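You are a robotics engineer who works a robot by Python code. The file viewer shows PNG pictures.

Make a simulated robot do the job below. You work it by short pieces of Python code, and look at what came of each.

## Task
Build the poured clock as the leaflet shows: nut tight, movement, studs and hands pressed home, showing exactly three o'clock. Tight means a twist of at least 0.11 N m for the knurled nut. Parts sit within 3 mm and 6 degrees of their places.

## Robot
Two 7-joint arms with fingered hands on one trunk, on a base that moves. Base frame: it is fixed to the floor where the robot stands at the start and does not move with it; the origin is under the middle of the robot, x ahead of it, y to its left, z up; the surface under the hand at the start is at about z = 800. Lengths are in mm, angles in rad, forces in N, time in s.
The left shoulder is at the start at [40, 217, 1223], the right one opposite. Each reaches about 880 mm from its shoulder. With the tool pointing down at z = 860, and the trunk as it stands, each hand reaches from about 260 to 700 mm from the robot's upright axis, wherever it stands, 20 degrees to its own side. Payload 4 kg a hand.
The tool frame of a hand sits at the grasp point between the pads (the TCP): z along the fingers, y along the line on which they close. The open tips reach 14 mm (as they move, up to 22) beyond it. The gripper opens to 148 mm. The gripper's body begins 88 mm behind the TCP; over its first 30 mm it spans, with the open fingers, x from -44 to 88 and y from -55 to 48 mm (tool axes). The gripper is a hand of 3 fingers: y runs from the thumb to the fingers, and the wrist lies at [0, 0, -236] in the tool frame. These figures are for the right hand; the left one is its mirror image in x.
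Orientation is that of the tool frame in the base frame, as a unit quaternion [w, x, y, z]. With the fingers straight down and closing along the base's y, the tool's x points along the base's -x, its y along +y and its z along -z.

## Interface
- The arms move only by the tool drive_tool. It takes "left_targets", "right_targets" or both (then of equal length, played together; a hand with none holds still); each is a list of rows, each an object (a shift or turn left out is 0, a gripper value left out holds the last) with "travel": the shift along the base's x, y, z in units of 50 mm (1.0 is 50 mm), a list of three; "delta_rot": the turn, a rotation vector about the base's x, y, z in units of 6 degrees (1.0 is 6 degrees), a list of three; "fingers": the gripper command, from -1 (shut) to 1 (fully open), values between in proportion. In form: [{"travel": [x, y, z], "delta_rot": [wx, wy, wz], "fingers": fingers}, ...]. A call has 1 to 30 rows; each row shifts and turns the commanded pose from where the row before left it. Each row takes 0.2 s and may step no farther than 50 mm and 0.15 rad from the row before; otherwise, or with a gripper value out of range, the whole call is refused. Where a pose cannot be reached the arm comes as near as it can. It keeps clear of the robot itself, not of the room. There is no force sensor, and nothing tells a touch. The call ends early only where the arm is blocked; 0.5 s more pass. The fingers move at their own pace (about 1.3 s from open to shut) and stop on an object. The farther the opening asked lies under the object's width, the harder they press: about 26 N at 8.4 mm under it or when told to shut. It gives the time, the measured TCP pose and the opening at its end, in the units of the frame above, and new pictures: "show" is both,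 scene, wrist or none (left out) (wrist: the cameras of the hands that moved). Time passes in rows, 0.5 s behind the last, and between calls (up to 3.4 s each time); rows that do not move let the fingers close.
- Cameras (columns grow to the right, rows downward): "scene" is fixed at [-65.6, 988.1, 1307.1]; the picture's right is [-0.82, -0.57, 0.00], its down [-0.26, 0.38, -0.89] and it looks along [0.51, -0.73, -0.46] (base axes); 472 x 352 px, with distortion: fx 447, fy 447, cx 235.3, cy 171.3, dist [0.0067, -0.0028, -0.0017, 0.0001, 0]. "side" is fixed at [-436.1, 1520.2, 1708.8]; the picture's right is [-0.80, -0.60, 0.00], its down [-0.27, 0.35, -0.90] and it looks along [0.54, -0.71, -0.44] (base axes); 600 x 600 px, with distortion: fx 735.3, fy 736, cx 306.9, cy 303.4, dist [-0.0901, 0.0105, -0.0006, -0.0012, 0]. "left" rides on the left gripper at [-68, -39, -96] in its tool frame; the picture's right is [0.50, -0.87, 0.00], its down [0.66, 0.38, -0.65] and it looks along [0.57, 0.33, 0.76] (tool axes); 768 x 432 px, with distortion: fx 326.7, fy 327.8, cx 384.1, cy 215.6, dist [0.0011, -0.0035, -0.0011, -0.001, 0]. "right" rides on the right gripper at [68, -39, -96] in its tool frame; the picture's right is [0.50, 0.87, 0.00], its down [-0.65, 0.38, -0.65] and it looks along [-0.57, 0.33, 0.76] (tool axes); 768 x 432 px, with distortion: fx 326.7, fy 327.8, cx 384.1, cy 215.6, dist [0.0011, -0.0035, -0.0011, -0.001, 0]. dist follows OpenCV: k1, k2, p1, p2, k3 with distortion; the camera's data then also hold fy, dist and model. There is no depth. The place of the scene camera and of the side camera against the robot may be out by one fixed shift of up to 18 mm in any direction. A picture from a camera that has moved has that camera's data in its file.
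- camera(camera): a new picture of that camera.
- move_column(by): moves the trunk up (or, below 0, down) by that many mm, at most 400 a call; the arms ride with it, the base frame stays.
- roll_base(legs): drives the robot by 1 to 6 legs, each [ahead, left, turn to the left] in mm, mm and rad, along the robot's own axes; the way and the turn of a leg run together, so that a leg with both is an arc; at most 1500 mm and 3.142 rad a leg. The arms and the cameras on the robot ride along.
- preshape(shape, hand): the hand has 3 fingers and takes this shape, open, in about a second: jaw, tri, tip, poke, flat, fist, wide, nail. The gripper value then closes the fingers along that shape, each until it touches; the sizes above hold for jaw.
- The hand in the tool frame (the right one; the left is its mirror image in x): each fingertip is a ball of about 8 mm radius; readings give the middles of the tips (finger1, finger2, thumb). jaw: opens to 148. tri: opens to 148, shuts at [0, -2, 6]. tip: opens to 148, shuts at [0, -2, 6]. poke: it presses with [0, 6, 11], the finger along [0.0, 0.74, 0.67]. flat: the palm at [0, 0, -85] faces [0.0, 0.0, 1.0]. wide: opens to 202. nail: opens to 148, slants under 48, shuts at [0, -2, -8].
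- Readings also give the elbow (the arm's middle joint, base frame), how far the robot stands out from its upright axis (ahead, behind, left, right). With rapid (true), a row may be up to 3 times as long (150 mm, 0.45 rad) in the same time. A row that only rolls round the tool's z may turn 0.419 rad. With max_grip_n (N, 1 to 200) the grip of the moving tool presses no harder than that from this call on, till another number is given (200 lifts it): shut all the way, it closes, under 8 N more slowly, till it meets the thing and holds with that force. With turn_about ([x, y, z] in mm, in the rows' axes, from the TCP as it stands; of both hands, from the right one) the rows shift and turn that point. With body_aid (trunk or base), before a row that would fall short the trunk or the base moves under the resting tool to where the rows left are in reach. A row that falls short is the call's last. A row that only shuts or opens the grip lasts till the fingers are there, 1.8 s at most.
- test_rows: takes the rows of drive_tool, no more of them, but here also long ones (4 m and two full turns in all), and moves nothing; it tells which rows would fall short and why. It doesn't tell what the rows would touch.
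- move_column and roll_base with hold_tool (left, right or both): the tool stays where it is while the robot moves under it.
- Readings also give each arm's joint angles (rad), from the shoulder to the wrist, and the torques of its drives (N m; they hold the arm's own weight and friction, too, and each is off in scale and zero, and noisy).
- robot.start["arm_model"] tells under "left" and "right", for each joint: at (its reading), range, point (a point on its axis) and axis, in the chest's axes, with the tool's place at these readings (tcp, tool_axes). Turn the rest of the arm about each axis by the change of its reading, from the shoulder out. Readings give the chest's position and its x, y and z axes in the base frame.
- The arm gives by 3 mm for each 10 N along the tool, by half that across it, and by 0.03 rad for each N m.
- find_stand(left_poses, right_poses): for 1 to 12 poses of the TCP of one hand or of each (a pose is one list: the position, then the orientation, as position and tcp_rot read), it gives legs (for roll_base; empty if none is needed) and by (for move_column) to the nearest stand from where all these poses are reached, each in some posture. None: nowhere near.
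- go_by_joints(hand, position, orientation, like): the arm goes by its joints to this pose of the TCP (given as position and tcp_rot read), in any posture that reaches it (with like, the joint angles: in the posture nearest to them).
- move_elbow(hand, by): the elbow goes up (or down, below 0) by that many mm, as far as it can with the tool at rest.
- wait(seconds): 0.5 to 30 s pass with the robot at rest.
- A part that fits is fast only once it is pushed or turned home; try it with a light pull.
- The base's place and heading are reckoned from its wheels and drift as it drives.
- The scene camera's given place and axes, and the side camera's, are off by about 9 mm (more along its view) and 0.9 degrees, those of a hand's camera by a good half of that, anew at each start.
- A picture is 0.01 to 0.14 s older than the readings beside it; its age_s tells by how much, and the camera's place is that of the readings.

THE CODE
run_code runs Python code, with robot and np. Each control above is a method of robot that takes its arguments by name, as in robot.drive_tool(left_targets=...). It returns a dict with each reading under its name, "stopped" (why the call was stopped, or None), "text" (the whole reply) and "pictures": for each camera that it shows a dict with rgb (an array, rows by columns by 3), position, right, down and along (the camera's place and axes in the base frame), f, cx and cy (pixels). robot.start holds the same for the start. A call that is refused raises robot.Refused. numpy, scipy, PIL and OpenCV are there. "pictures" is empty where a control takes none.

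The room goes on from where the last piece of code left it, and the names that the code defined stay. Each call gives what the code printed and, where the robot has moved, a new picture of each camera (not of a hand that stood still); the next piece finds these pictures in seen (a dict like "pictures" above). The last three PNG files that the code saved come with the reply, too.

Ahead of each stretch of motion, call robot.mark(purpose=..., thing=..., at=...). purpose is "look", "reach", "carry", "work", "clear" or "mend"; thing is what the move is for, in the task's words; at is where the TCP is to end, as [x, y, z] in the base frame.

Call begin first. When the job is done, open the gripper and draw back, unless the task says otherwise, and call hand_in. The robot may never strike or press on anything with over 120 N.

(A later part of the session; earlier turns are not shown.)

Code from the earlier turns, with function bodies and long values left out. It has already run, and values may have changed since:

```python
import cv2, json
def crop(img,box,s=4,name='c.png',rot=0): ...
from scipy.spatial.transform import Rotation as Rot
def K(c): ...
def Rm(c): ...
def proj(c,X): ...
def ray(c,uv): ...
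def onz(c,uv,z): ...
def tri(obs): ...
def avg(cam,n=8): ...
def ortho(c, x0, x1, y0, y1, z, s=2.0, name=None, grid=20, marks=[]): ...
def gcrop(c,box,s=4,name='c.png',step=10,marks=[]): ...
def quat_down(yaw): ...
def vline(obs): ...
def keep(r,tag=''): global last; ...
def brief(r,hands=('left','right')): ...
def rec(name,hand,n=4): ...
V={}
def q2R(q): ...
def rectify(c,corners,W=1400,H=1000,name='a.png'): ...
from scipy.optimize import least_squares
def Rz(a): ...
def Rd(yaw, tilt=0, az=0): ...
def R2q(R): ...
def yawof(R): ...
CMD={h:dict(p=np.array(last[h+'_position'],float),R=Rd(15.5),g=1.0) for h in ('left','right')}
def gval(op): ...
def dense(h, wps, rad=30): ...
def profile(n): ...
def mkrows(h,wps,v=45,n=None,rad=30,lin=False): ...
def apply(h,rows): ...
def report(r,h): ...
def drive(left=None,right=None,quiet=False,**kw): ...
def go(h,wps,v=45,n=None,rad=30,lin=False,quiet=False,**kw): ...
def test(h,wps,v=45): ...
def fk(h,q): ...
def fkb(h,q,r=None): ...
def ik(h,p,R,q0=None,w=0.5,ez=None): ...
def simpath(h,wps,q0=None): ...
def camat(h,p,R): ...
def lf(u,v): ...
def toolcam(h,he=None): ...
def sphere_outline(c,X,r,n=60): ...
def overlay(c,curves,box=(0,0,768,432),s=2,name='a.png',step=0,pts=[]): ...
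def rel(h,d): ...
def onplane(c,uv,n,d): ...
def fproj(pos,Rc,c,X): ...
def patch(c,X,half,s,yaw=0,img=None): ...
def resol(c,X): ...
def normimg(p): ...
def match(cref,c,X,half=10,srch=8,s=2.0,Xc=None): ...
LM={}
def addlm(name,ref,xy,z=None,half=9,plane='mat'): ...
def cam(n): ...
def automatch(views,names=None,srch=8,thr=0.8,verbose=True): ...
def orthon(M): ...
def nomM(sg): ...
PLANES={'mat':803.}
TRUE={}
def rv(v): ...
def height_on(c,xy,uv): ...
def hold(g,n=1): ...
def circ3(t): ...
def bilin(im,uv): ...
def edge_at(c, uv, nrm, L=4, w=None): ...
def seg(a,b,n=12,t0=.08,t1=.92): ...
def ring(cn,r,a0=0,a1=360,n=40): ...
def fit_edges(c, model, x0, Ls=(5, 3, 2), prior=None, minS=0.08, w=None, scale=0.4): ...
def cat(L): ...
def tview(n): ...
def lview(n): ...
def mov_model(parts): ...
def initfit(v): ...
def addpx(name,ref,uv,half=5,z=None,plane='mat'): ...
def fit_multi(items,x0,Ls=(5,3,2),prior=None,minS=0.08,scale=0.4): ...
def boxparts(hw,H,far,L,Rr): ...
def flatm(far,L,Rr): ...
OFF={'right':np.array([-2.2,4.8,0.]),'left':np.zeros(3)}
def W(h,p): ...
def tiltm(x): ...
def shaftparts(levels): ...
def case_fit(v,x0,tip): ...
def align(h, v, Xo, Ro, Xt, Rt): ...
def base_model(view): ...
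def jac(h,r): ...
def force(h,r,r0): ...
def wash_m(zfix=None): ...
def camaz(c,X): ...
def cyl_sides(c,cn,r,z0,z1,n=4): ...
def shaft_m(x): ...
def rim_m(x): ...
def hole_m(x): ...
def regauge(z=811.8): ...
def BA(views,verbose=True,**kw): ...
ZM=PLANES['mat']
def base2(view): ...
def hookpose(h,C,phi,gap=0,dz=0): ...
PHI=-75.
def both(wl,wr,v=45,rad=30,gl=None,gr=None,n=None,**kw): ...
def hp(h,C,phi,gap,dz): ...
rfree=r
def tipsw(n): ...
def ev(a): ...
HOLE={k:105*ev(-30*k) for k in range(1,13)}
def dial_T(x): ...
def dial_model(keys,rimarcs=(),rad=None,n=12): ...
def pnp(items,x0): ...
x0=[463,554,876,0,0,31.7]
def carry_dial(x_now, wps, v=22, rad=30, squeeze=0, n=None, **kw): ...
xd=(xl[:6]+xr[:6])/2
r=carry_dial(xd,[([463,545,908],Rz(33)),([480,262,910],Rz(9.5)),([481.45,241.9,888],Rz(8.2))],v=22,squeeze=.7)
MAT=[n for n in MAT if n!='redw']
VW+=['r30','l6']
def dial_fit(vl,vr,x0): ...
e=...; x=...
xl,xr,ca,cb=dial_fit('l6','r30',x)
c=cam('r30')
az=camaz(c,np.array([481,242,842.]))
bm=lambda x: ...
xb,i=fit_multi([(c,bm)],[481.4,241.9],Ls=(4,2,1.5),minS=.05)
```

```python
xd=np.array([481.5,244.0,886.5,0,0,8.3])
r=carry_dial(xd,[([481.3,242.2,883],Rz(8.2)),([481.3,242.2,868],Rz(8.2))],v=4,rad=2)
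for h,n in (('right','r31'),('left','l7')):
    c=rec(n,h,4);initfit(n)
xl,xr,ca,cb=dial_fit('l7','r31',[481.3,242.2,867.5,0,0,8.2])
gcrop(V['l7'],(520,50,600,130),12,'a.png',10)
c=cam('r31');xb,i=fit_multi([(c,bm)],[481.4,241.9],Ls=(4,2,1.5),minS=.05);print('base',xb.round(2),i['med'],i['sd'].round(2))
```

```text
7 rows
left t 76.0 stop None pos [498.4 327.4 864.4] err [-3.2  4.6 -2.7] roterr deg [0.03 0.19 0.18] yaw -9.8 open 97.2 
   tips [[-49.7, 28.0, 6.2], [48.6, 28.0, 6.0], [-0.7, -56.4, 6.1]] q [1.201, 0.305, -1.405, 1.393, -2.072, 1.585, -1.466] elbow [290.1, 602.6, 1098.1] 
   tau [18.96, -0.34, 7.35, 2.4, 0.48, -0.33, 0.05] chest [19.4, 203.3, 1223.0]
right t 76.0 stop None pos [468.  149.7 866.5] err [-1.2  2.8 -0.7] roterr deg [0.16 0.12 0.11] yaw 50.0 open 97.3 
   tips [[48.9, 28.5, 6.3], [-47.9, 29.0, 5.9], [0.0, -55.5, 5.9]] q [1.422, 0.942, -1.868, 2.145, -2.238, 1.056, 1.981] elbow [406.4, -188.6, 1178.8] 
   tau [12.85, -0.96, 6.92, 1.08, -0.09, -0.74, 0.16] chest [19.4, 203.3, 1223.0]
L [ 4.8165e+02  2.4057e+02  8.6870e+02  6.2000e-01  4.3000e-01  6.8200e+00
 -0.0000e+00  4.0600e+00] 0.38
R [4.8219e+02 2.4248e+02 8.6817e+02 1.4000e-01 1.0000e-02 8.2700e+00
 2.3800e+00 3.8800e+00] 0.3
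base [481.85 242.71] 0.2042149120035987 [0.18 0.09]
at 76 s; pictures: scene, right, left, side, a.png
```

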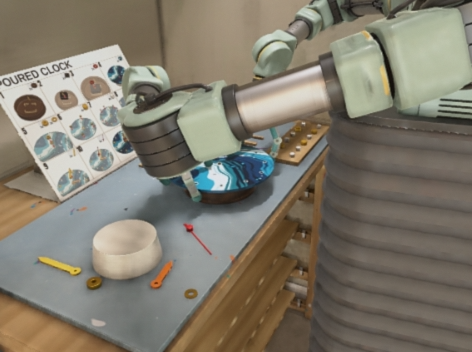

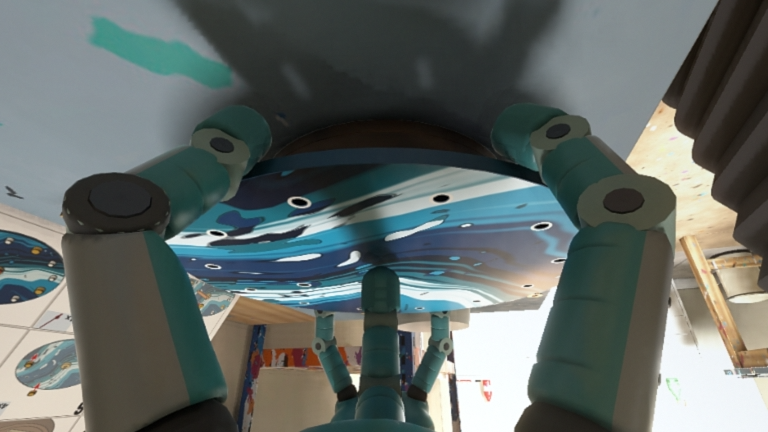

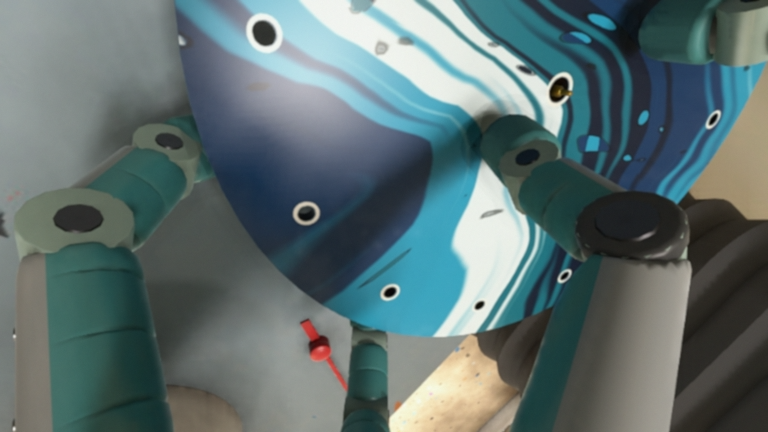

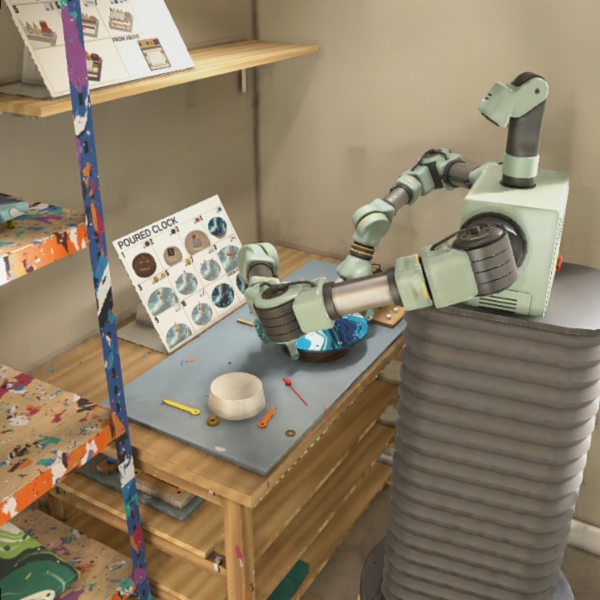

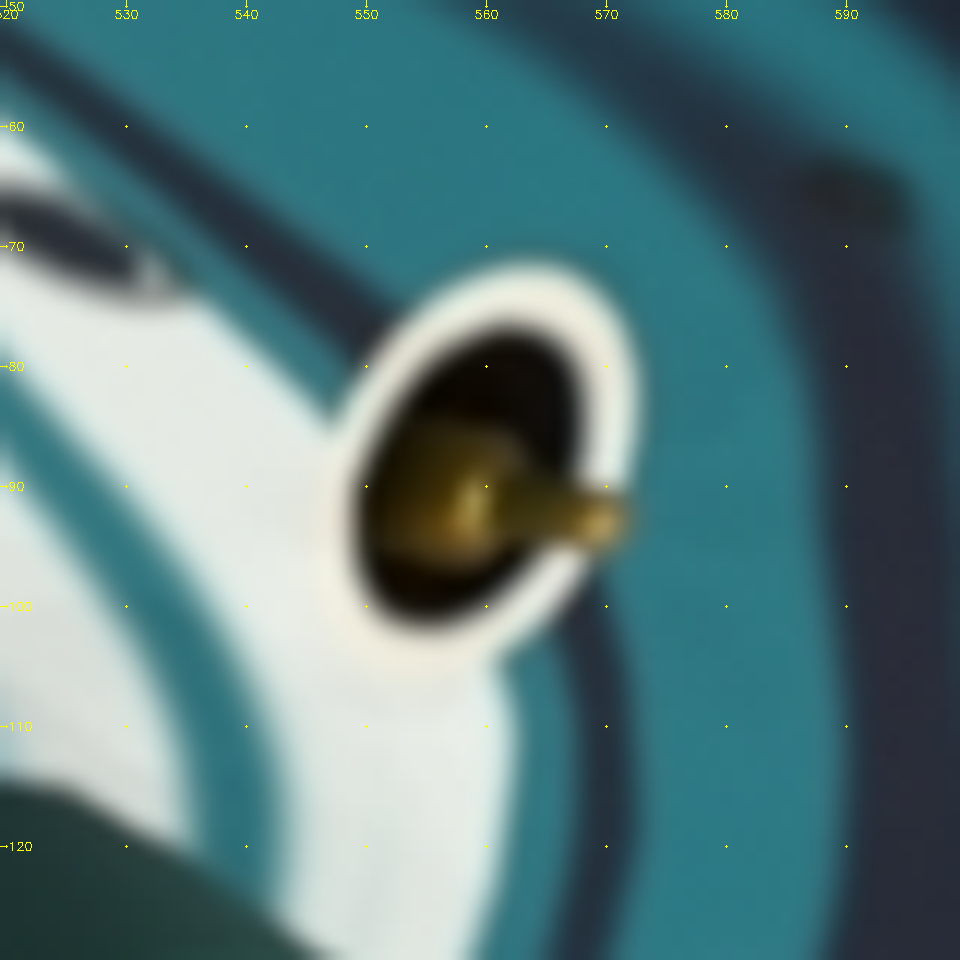

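```python
def dial_fit(vl,vr,x0,ptsl=None):
    xx=np.array(x0,float)
    if ptsl: xx,e=pnp([(cam(vl),k,uv) for k,uv in ptsl],xx)
    xl,i=fit_multi([(cam(vl),dial_model([10,11,9,8,7,5],rad=dict(h=2.68)))],xx,Ls=(2,1.5));print('L',xl.round(2),round(i['med'],2));cl_=i['cur'][0]
    xr,i=fit_multi([(cam(vr),dial_model([3,4,5,2,1,'L'],rad=dict(h=2.42,L=3.2)))],x0,Ls=(4,3,2,1.5));print('R',xr.round(2),round(i['med'],2))
    return xl,xr,cl_,i['cur'][0]
PL=[(10,(306,213)),(11,(264,33)),(9,(390.5,292)),(8,(479.5,305)),(7,(565,276)),('C',(558.5,89)),(5,(713,119))]
xl,xr,ca,cb=dial_fit('l7','r31',[481.9,242.4,868,0,0,8.2],PL)
c=cam('l7');print('hole',onz(c,(558.5,89.2),xl[2]),proj(c,xl[:3]))
for zt in (873.2,874.1): print(onz(c,(569.3,93),zt)-onz(c,(558.5,89.2),xl[2]),onz(c,(559.3,91),zt-4.5)-onz(c,(558.5,89.2),xl[2]))
print(c['position'])
```

```text
L [4.8155e+02 2.4043e+02 8.6833e+02 5.5000e-01 5.4000e-01 8.3900e+00] 0.39
R [4.8220e+02 2.4244e+02 8.6822e+02 1.6000e-01 2.0000e-02 8.2700e+00] 0.29
hole [481.38750204 240.28610076 868.33340857] [[558.07861441  89.1541737 ]]
[-0.91062399  0.03852215  4.86659143] [-0.60366067  0.23083091  0.36659143]
[-0.13637891  0.65195045  5.76659143] [0.13402064 0.81573542 1.26659143]
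[565.07963463 307.35472237 971.54415879]
at 76 s; pictures: none, as the robot has not moved
```

```python
xd=np.array([481.8,241.5,868.2,0,0,8.3]);rpre=last
r=carry_dial(xd,[([481.45,241.95,867],Rz(8.25)),([481.45,241.95,855.5],Rz(8.25))],v=2.5,rad=.5)
print('force L',force('left',r,rpre),'R',force('right',r,rpre))
for h,n in (('right','r32'),('left','l8')):
    c=rec(n,h,4);initfit(n)
xl,xr,ca,cb=dial_fit('l8','r32',[481.5,242.2,855.5,0,0,8.2],PL)
gcrop(V['l8'],(520,50,620,130),10,'a.png',10)
```

```text
7 rows
left t 77.7 stop None pos [498.9 326.5 852. ] err [-2.4  3.2 -2.4] roterr deg [ 0.02  0.12 -0.11] yaw -10.2 open 96.9 
   tips [[-49.7, 28.0, 6.2], [48.6, 28.2, 6.2], [-0.7, -56.4, 6.1]] q [1.183, 0.298, -1.412, 1.374, -2.073, 1.566, -1.477] elbow [291.5, 602.9, 1092.4] 
   tau [18.92, -1.42, 7.28, 2.14, 0.62, -0.36, -0.02] chest [19.4, 203.3, 1223.0]
right t 77.7 stop None pos [466.2 150.6 853.2] err [-2.6  3.2 -1.3] roterr deg [0.16 0.12 0.16] yaw 50.0 open 97.4 
   tips [[48.9, 28.5, 6.3], [-47.9, 29.0, 5.9], [0.0, -55.5, 5.9]] q [1.389, 0.932, -1.869, 2.128, -2.264, 1.038, 1.991] elbow [407.5, -184.8, 1172.5] 
   tau [12.93, -0.71, 6.97, 1.44, -0.08, -0.82, 0.2] chest [19.4, 203.3, 1223.0]
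force L [ 0.  -0.9 -0.5] R [-0.3  0.2  0.6]
L [4.8159e+02 2.4065e+02 8.5607e+02 3.6000e-01 1.0000e-02 8.3100e+00] 0.54
R [ 4.8073e+02  2.4233e+02  8.5566e+02  5.3000e-01 -3.9000e-01  8.4300e+00] 0.24
at 78 s; pictures: scene, right, left, side, a.png
```

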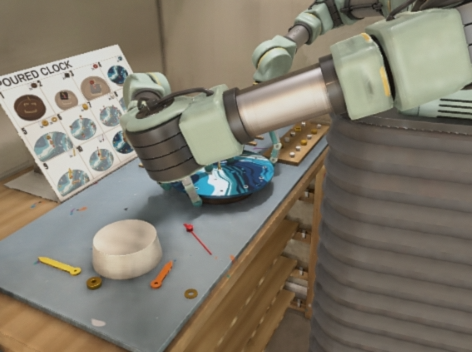

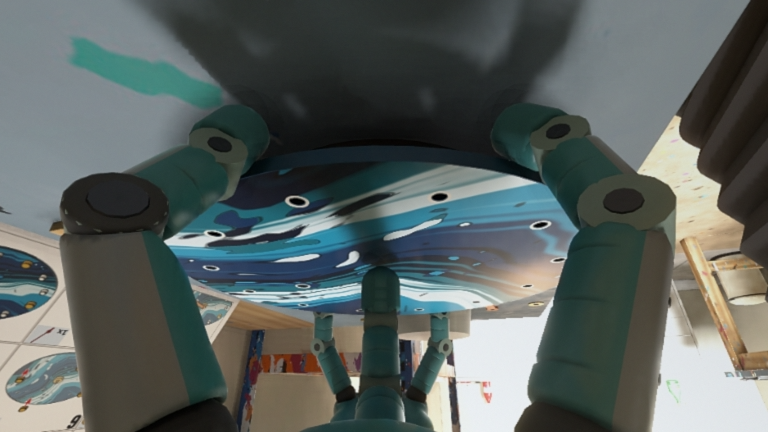

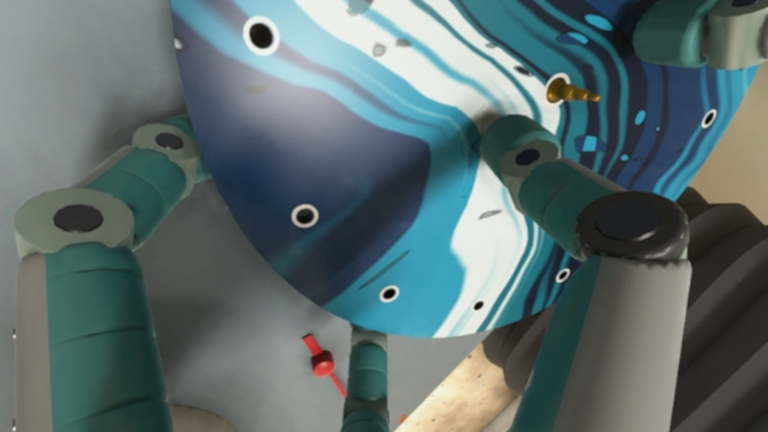

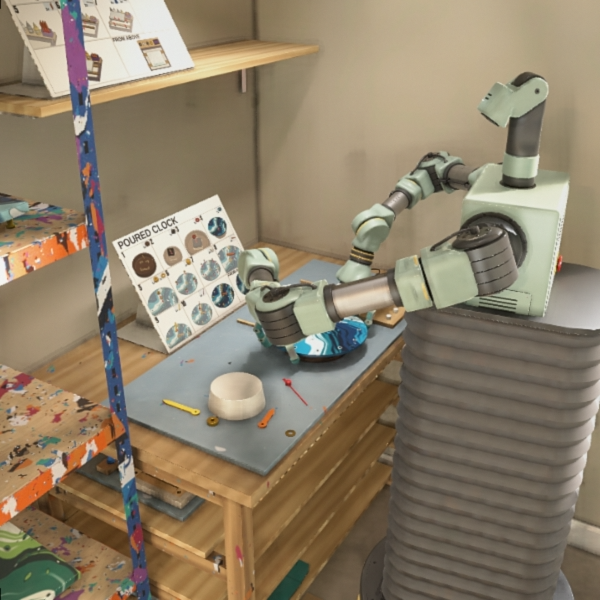

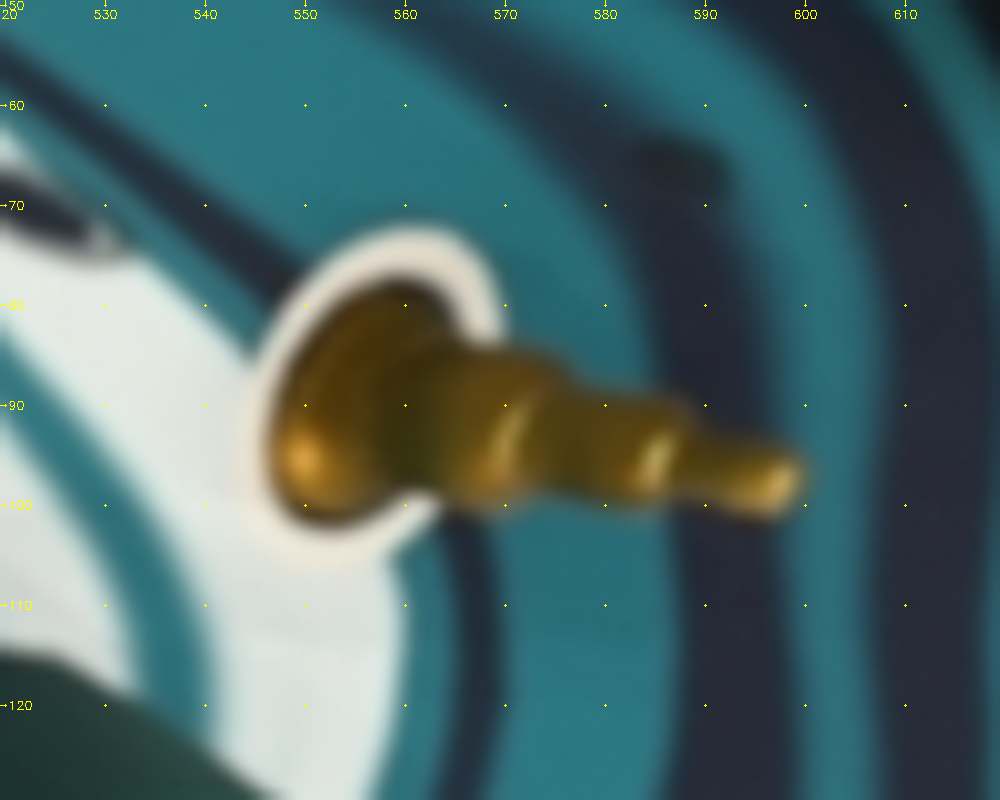

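```python
xd=np.array([481.4,241.9,855.9,0,0,8.37])
r=carry_dial(xd,[([481.4,241.9,846.3],Rz(8.3))],v=2.5)
print('force L',force('left',r,rpre),'R',force('right',r,rpre))
for h,n in (('right','r33'),('left','l9')):
    c=rec(n,h,4);initfit(n)
xl,xr,ca,cb=dial_fit('l9','r33',[481.5,242.2,847.5,0,0,8.3],[(k,(u-2,v+1)) for k,(u,v) in PL if k!='C'])
gcrop(V['r33'],(200,220,370,320),8,'a.png',10)
```

```text
6 rows
left t 79.1 stop None pos [499.7 327.  844. ] err [-1.7  3.8 -0.8] roterr deg [0.02 0.14 0.08] yaw -10.1 open 96.6 
   tips [[-49.7, 28.0, 6.2], [49.2, 27.5, 6.0], [-0.7, -56.4, 6.1]] q [1.171, 0.293, -1.417, 1.353, -2.075, 1.55, -1.487] elbow [288.5, 596.4, 1090.8] 
   tau [18.68, -1.26, 6.91, 1.96, 0.48, -0.25, 0.01] chest [19.3, 203.3, 1223.0]
right t 79.1 stop None pos [467.8 152.  844.7] err [-0.9  4.6 -0.2] roterr deg [0.16 0.11 0.23] yaw 50.0 open 97.3 
   tips [[48.9, 28.5, 6.3], [-47.9, 29.0, 5.9], [0.5, -54.7, 6.9]] q [1.365, 0.927, -1.869, 2.11, -2.278, 1.025, 1.993] elbow [406.7, -181.9, 1164.9] 
   tau [12.52, -0.55, 6.69, 1.5, -0.06, -0.7, 0.23] chest [19.3, 203.3, 1223.0]
force L [-0.2 -0.3 -1.2] R [-0.5 -0.2  0.1]
L [4.8145e+02 2.4188e+02 8.4514e+02 2.1000e-01 1.0300e+00 8.2200e+00] 0.52
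R [4.8130e+02 2.4246e+02 8.4825e+02 2.8000e-01 4.0000e-02 8.3100e+00] 0.33
at 79 s; pictures: scene, right, left, side, a.png
```

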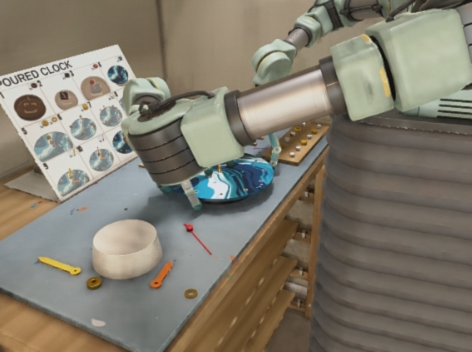

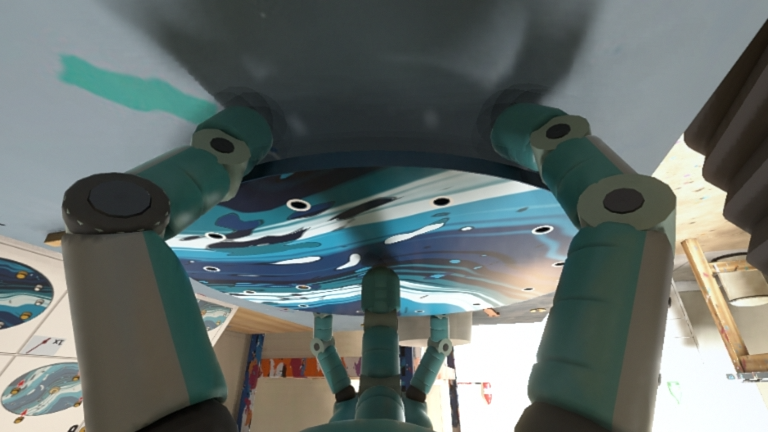

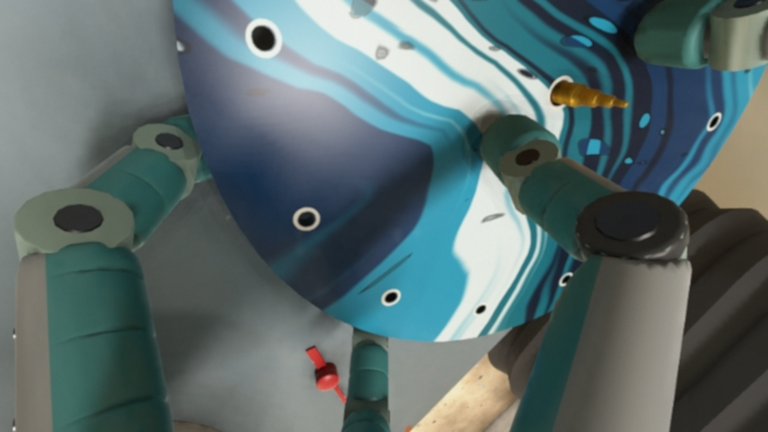

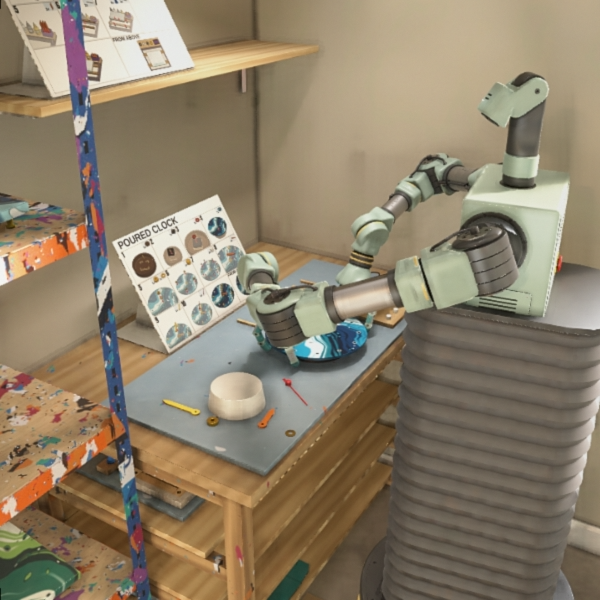

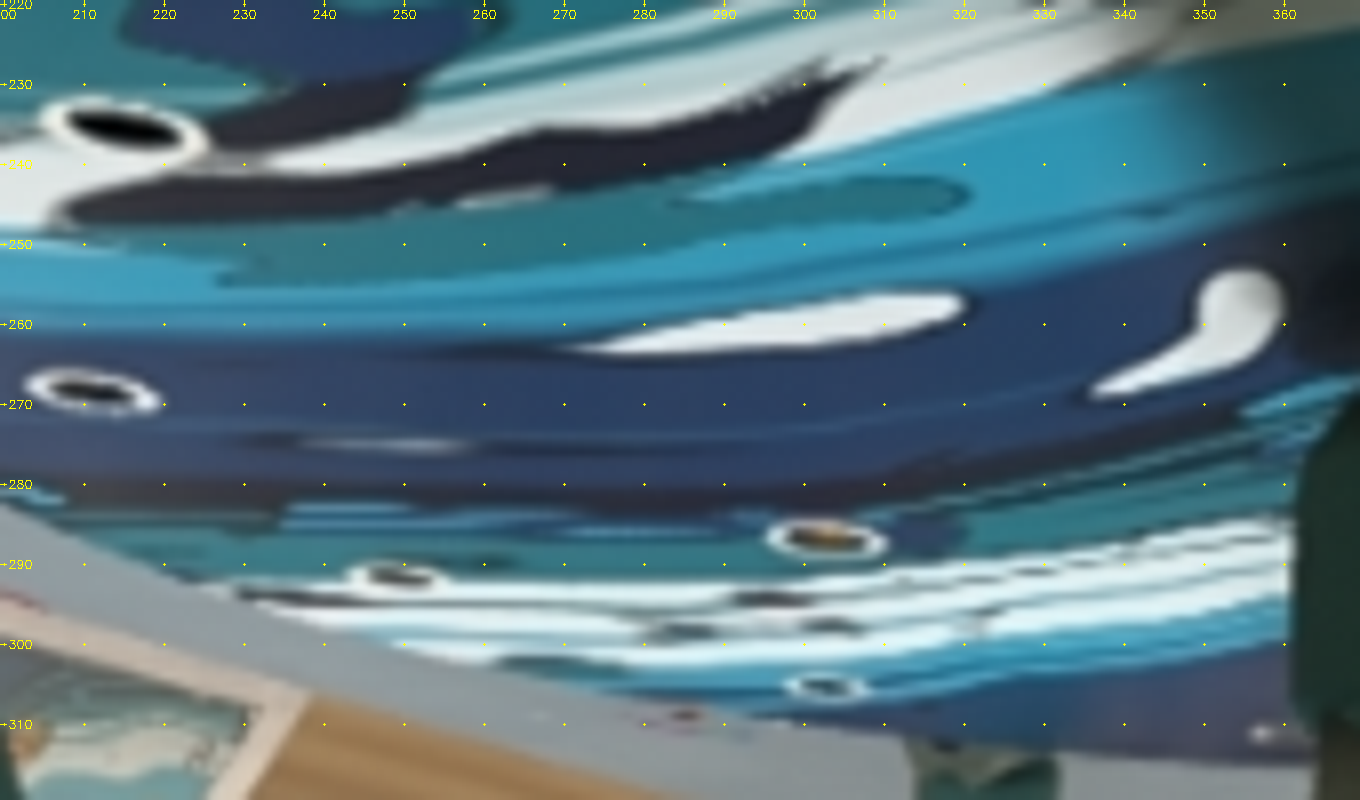

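```python
OFF['left']=np.array([-2.6,4.2,-1.]);OFF['right']=np.array([-2.2,4.0,0.])
Xb=LM['brass']['X'];print(Xb)
ph=PHI-24.8
robot.mark(purpose='clear',thing='dial',at=[466,130,900])
wl=[(rel('left',-ev(ph)*20+[0,0,2]),),(rel('left',-ev(ph)*24+[0,0,62]),)]
wr=[(rel('right',ev(ph)*20+[0,0,2]),),(rel('right',ev(ph)*24+[0,0,62]),)]
r=both(wl,wr,v=14,rad=8,quiet=True)
robot.mark(purpose='reach',thing='brass washer',at=[Xb[0],Xb[1],845])
wl=[(W('left',[400,440,925]),Rd(0,6,-90)),(W('left',[Xb[0],Xb[1],885]),Rd(10)),(W('left',[Xb[0],Xb[1],845]),Rd(10))]
wr=[(W('right',[455,70,925]),Rd(50))]
r=both(wl,wr,v=35,gl=gval(34),gr=gval(32))
for h,n in (('right','r34'),('left','l10')):
    c=rec(n,h,4);initfit(n);VW.append(n)
automatch(['r34','l10'],MAT,srch=4,thr=.8);s=BA(VW,verbose=2)
```

```text
[305.11062819 567.33897977 811.64130701]
left t 84.7 stop None pos [305.7 567.8 845.5] err [-2.   4.7 -0.5] roterr deg [-0.11 -0.01 -0.02] yaw 10.0 open 34.7 
   tips [[-21.0, 12.6, -7.3], [22.6, 11.8, -8.5], [-0.2, -24.8, -7.6]] q [1.157, 1.009, -1.567, 2.135, -2.445, 1.662, -1.009] elbow [106.0, 772.1, 1136.5] 
   tau [11.82, 4.37, 6.08, 1.53, -0.03, -0.2, -0.08] chest [16.9, 203.4, 1226.4]
right t 84.7 stop None pos [453.7  69.  923.5] err [-3.5  3.  -1.5] roterr deg [ 0.01  0.26 -0.31] yaw 49.7 open 32.9 
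   tips [[20.1, 12.2, -8.4], [-20.8, 12.2, -7.9], [-0.1, -23.9, -8.0]] q [1.714, 0.925, -1.991, 2.204, -2.131, 1.524, 1.806] elbow [408.8, -183.7, 1245.2] 
   tau [13.62, -2.89, 6.0, 0.19, -0.04, 0.05, 0.32] chest [16.9, 203.4, 1226.4]
r34 [('blu1', 0.94, [-0.2, -1.3]), ('pur1', 0.94, [-0.0, -1.4]), ('blk3', 0.98, [-0.2, -2.3]), ('orp', 0.98, [-0.6, -2.6]), ('w3', 0.92, [-0.8, -2.7]), ('or2', 0.89, [0.6, -2.4]), ('pur2', 0.96, [0.1, -1.1]), ('pur6', 0.94, [0.1, -1.1])]
l10 [('or2', 0.97, [-0.2, 0.5]), ('or3', 0.93, [0.7, 0.0]), ('brass', 0.93, [-0.4, -0.6])]
cost 125.20170057117652 n 1049 365
HE r [ 5.92 -2.33 -6.57  0.28 -0.23  0.32] +- [0.28 0.31 1.02 0.07 0.09 0.08]
HE l [-1.37 -8.34 -0.2  -1.24 -0.1   0.3 ] +- [0.8  0.79 1.09 0.19 0.16 0.14]
stand [ 2.35 -1.54  0.7 ] {'mat': (np.float64(811.36), np.float64(1.04)), 'dial': (np.float64(862.65), np.float64(1.02))}
r34 [0.13 1.31 0.39 0.25 0.   0.18] 8 med 0.07 max 0.27  vs given [-0.7  0.1  0.1]
l10 [-0.73 -0.31 -0.19 -0.07  0.03 -0.01] 3 med 0.15 max 0.23  vs given [1.2 0.6 0.8]
at 85 s; pictures: scene, right, left, side
```

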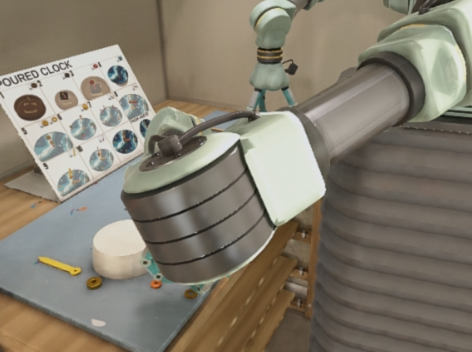

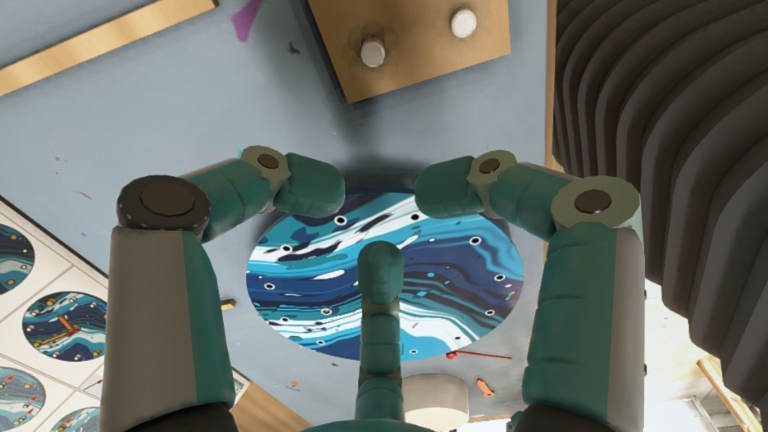

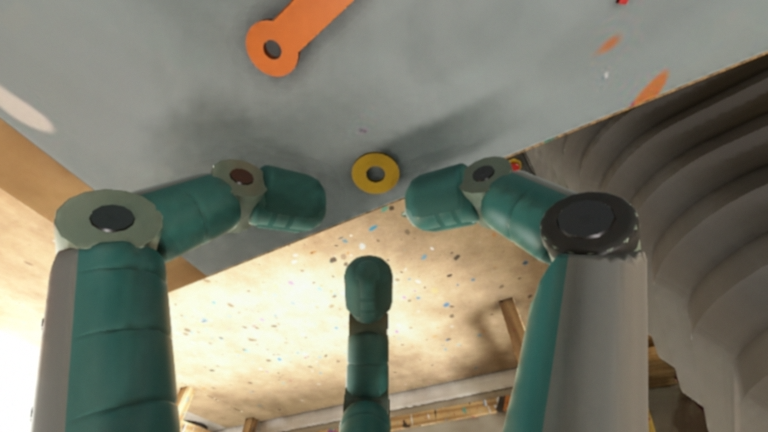

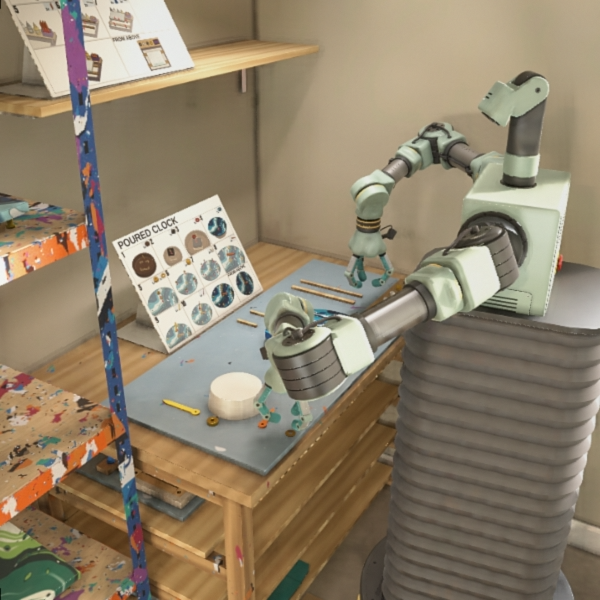

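```python
ZM=PLANES['mat']
def washer_fit(v,xy,R,r,t,z0=None):
    c=cam(v);z0=ZM if z0 is None else z0;az=camaz(c,np.array([xy[0],xy[1],z0]))
    def m(x): return cat([ring((x[0],x[1],z0+x[4]),x[2],az+100,az+260,20),ring((x[0],x[1],z0+x[4]),x[3],az-80,az+80,10),ring((x[0],x[1],z0),x[2],az-70,az+70,18),ring((x[0],x[1],z0),x[3],az+120,az+240,8)])
    x,i=fit_multi([(c,m)],[xy[0],xy[1],R,r,t],Ls=(4,2.5,1.5),prior=[9,9,3,3,.5]);print('washer',x.round(2),round(i['med'],2));return x,i['cur'][0]
x,cu=washer_fit('l10',LM['brass']['X'],11,4.4,1.5)
overlay(V['l10'],cu,(335,135,415,210),12,'b.png',10)
p=TRUE['l10'][0];print(p)
rfree=last
robot.mark(purpose='reach',thing='brass washer',at=[x[0],x[1],811])
d=np.array([x[0]-p[0],x[1]-p[1],0])
r=go('left',[(rel('left',d+[0,0,-12]),),(rel('left',d+[0,0,ZM-2-p[2]]),)],v=7,rad=3)
print('force',force('left',r,rfree))
c=rec('l11','left',3);initfit('l11')
tl=toolcam('left')
overlay(V['l11'],[sphere_outline(tl,X,8) for X in c['tips']],(230,110,530,340),4.5,'a.png',20,pts=proj(tl,[[0,0,-1]]))
```

```text
washer [304.91 565.36  10.96   4.41   1.24] 0.35
[304.96666013 567.49059224 845.30906965]
left t 86.3 stop None pos [304.2 565.7 810.3] err [-3.4  4.7 -0.2] roterr deg [-0.11 -0.01  0.1 ] yaw 10.1 open 34.8 
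   tips [[-21.3, 11.6, -9.5], [21.8, 11.8, -9.3], [-0.2, -24.8, -7.6]] q [1.086, 0.983, -1.583, 2.08, -2.487, 1.592, -0.988] elbow [108.2, 766.0, 1119.8] 
   tau [10.18, 3.81, 5.12, 1.25, -0.09, -0.34, -0.04] chest [15.9, 203.6, 1226.4]
force [ 0.6 -0.5 -4.8]
at 86 s; pictures: scene, left, side, b.png, a.png
```

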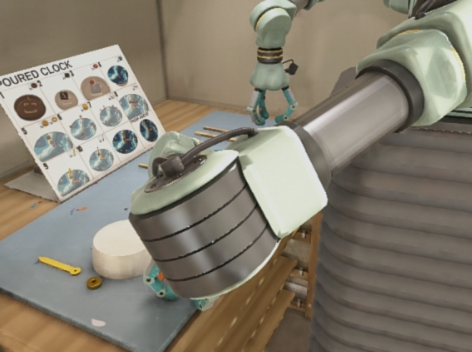

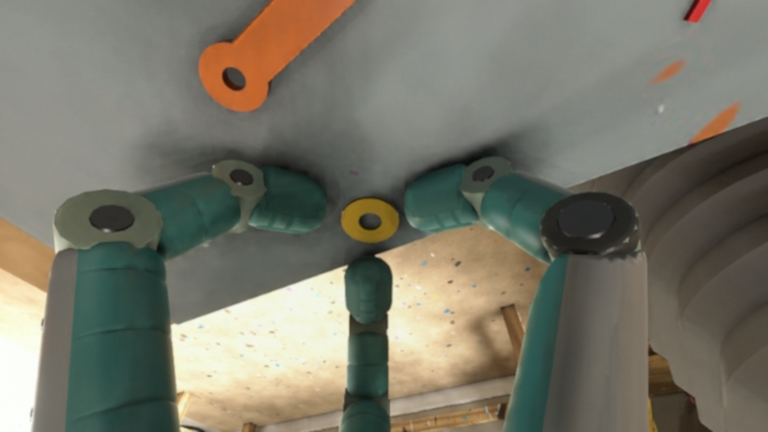

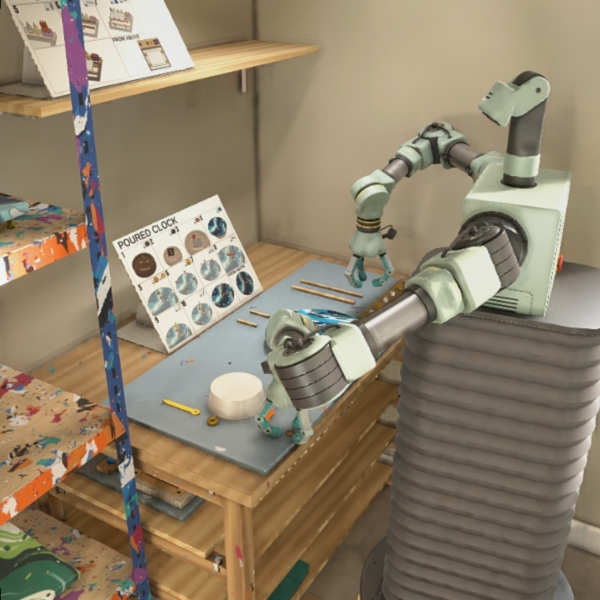

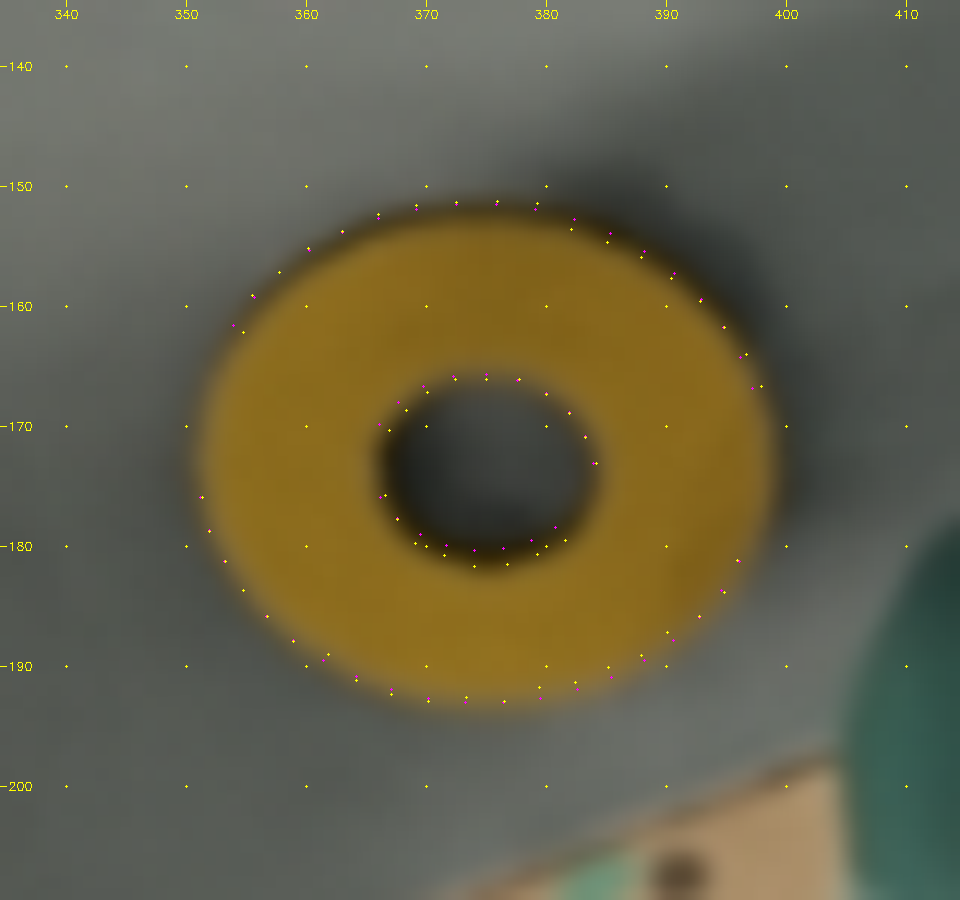

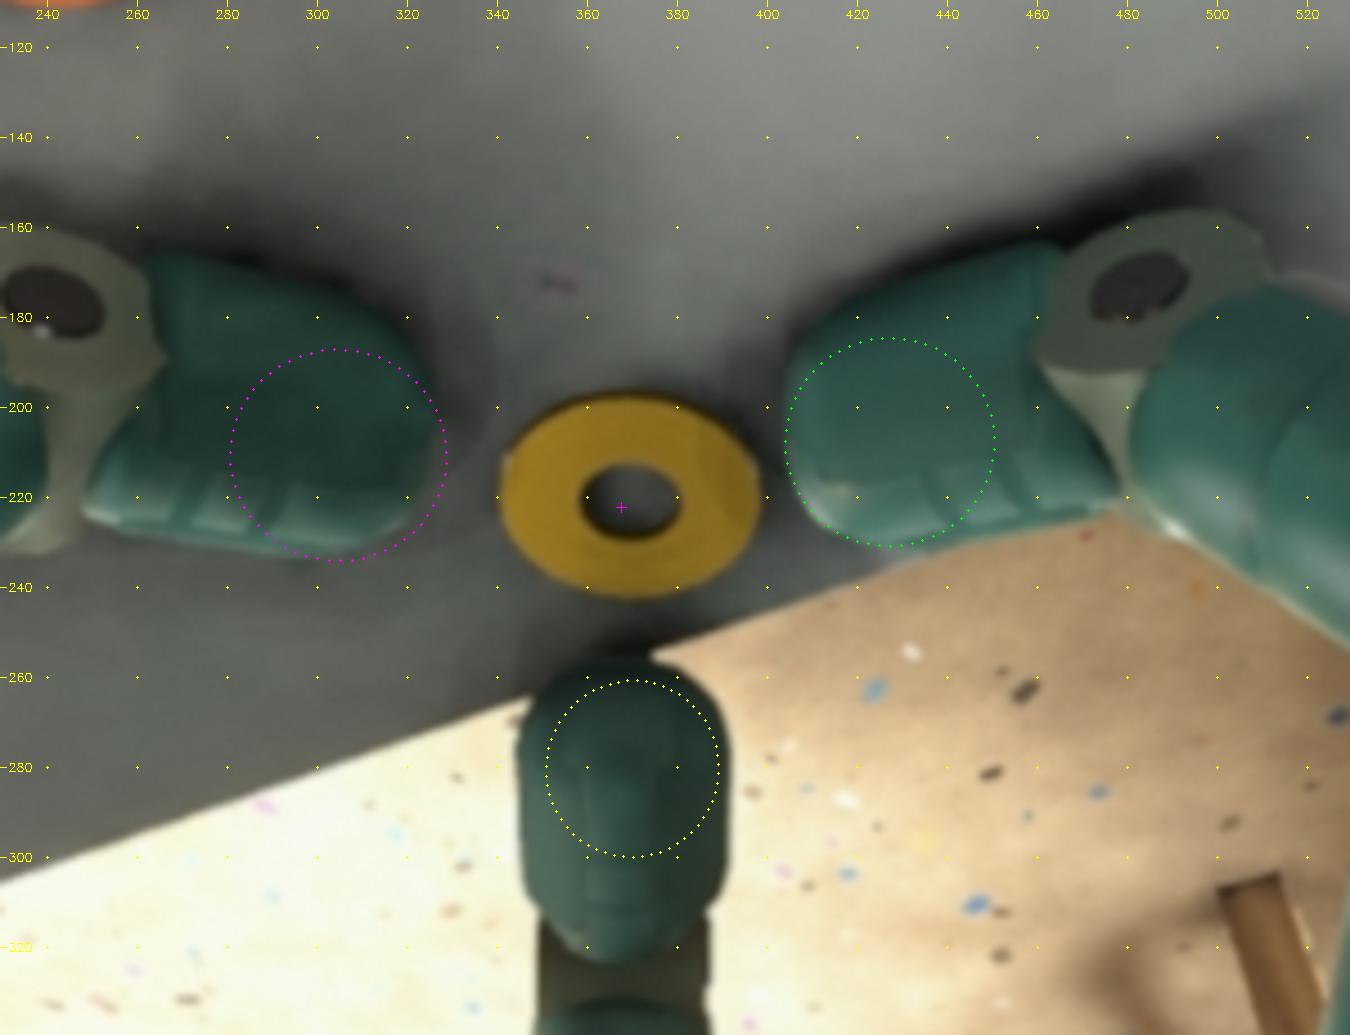

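```python
r=drive(left=hold(-1,2),max_grip_n=5)
robot.mark(purpose='carry',thing='brass washer',at=[305,565,838])
r=drive(left=[dict(travel=[0,0,z/50]) for z in (4,7,8,8)])
print(circ3(r['left_fingertips']))
c=rec('l12','left',2);initfit('l12')
gcrop(V['l12'],(280,150,460,300),6,'a.png',20)
```

```text
left t 87.4 stop None pos [305.7 565.4 811.6] err [-1.9  4.4  1.1] roterr deg [-0.1  -0.12  0.1 ] yaw 10.1 open 15.5 
   tips [[-12.7, 6.7, -7.9], [14.2, 8.8, -8.1], [0.4, -16.9, -7.9]] q [1.086, 0.983, -1.581, 2.08, -2.485, 1.592, -0.988] elbow [108.2, 766.0, 1119.8] 
   tau [9.62, 4.26, 4.2, 1.26, 0.09, -0.18, -0.08] chest [15.9, 203.4, 1226.4]
left t 88.7 stop None pos [304.  565.9 834.2] err [-3.6  4.9 -3.3] roterr deg [-0.11 -0.01  0.1 ] yaw 10.1 open 17.4 
   tips [[-13.7, 7.1, -8.8], [14.4, 8.0, -8.4], [0.3, -16.7, -8.7]] q [1.134, 1.0, -1.573, 2.126, -2.461, 1.642, -0.997] elbow [107.4, 767.9, 1130.3] 
   tau [12.65, 4.42, 6.32, 2.11, 0.14, -0.02, -0.1] chest [16.4, 203.8, 1226.3]
(array([ 0.60786932, -0.50125334]), np.float64(16.201672040687896))
at 89 s; pictures: scene, left, side, a.png
```

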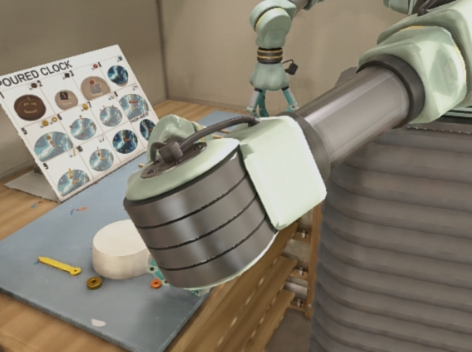

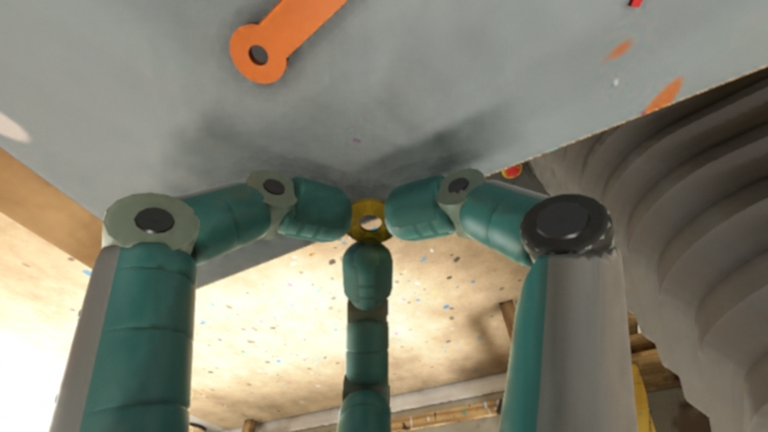

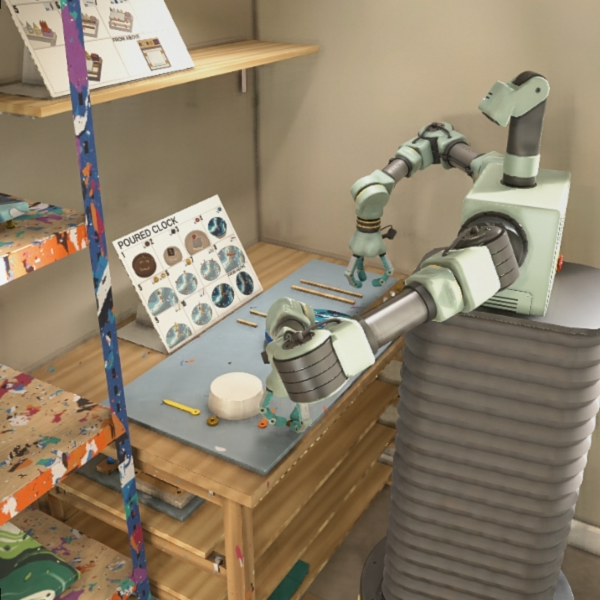

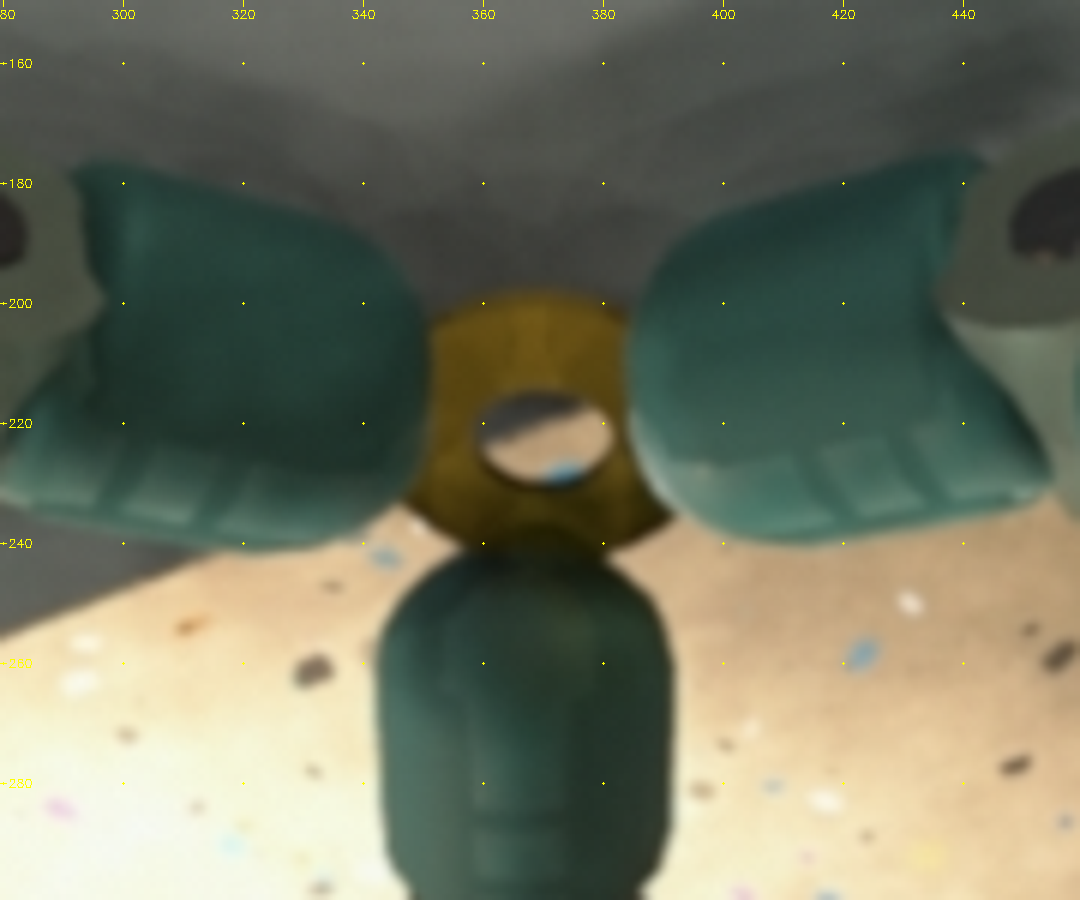

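```python
def ringtpl(r0,r1,s=5):
    n=int(2*(r1+.3)*s)|1;g=(np.arange(n)-(n-1)/2)/s;rr=np.hypot(*np.meshgrid(g,g))
    return (1/(1+np.exp(-(rr-r0)/.22))).astype(np.float32),(rr<=r1).astype(np.float32),(n-1)/2/s
def find_hole(c,X,r0=2.7,r1=4.0,srch=4,s=5):
    t,m,half=ringtpl(r0,r1,s);b=patch(c,np.array(X,float),half+srch+1e-6,s).mean(2)
    sc_=cv2.matchTemplate(b,t,cv2.TM_CCOEFF_NORMED,mask=m);sc_[~np.isfinite(sc_)]=0
    i,j=np.unravel_index(np.argmax(sc_),sc_.shape)
    if i in(0,sc_.shape[0]-1) or j in(0,sc_.shape[1]-1): return None,0
    m_=sc_;di=.5*(m_[i-1,j]-m_[i+1,j])/(m_[i-1,j]-2*m_[i,j]+m_[i+1,j]);dj=.5*(m_[i,j-1]-m_[i,j+1])/(m_[i,j-1]-2*m_[i,j]+m_[i,j+1]);o=(m_.shape[0]-1)/2
    P0=b[i:i+t.shape[0],j:j+t.shape[1]];con=(P0*(t>.8)*m).sum()/((t>.8)*m).sum()/max(1,(P0*(t<.2)).sum()/(t<.2).sum())
    return np.array(X)+[-(i+di-o)/s,-(j+dj-o)/s,0],float(m_[i,j]) if con>1.5 else 0
DIAL=np.array([481.4,242.0,847.8,8.3]);FILLED=set()
def holeW(k,D=None):
    D=DIAL if D is None else D;return np.array([D[0],D[1],D[2]])+Rz(D[3])@HOLE[k]
def inview(c,X,m=6):
    Y=Rm(c)@(X-c['position'])
    if Y[2]<30 or np.abs(Y[:2]/Y[2]).max()>1.4: return False
    uv=proj(c,X)[0];H,W_=c['rgb'].shape[:2];return m<uv[0]<W_-m and m<uv[1]<H-m
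def see_holes(v,srch=4,thr=.8,keys=None):
    c=cam(v);out={}
    for k in keys or range(1,13):
        if k in FILLED: continue
        X=holeW(k)
        if not inview(c,X,10): continue
        Y,sco=find_hole(c,X,srch=srch)
        if Y is not None and sco>thr: out[k]=(proj(c,Y)[0],sco,Y-X)
    return out
robot.mark(purpose='carry',thing='brass washer',at=[481,242,888])
wp=[(W('left',[325,535,895]),Rd(13)),(W('left',[470,265,902]),Rd(38)),(W('left',[481.4,242,888]),Rd(40))]
r=go('left',wp,v=40)
c=rec('l13','left',4);initfit('l13');VW.append('l13');automatch(['l13'],MAT,srch=4,thr=.8)
for v in ('r34','l13'): print({k:(round(a[1],2),a[2][:2].round(1).tolist()) for k,a in see_holes(v).items()})
gcrop(V['l13'],(300,130,440,270),8,'a.png',10)
```

```text
left t 91.6 stop None pos [480.5 239.9 889.7] err [-3.5  2.1  0.7] roterr deg [ 0.25 -0.03 -0.01] yaw 40.0 open 17.4 
   tips [[-13.7, 7.1, -8.8], [14.4, 8.0, -8.4], [0.3, -16.7, -8.7]] q [1.293, -0.009, -1.508, 1.449, -2.487, 1.937, -0.33] elbow [335.2, 496.9, 1126.4] 
   tau [17.61, -1.12, 6.96, 1.73, -0.06, -0.21, 0.0] chest [18.0, 202.1, 1225.6]
l13 [('blk2', 0.81, [-1.4, -1.0]), ('or2', 0.94, [-0.9, 0.9])]
{1: (0.94, [0.1, 0.4]), 2: (0.98, [-0.1, 0.5]), 3: (0.98, [-0.2, 0.5]), 4: (0.98, [-0.3, 0.7]), 5: (0.98, [-0.2, 0.8]), 6: (0.95, [-0.1, 0.8]), 7: (0.93, [0.1, 0.9]), 8: (0.96, [0.2, 1.2]), 9: (0.93, [0.3, 1.2]), 11: (0.92, [0.4, 0.7]), 12: (0.94, [0.2, 0.4])}
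{2: (0.98, [-0.7, -0.5]), 3: (0.99, [-1.0, -0.4]), 5: (0.95, [-1.4, 0.1]), 7: (0.95, [-1.2, 0.8]), 9: (0.98, [-0.5, 0.8]), 10: (0.98, [-0.2, 0.6])}
at 92 s; pictures: scene, left, side, a.png
```

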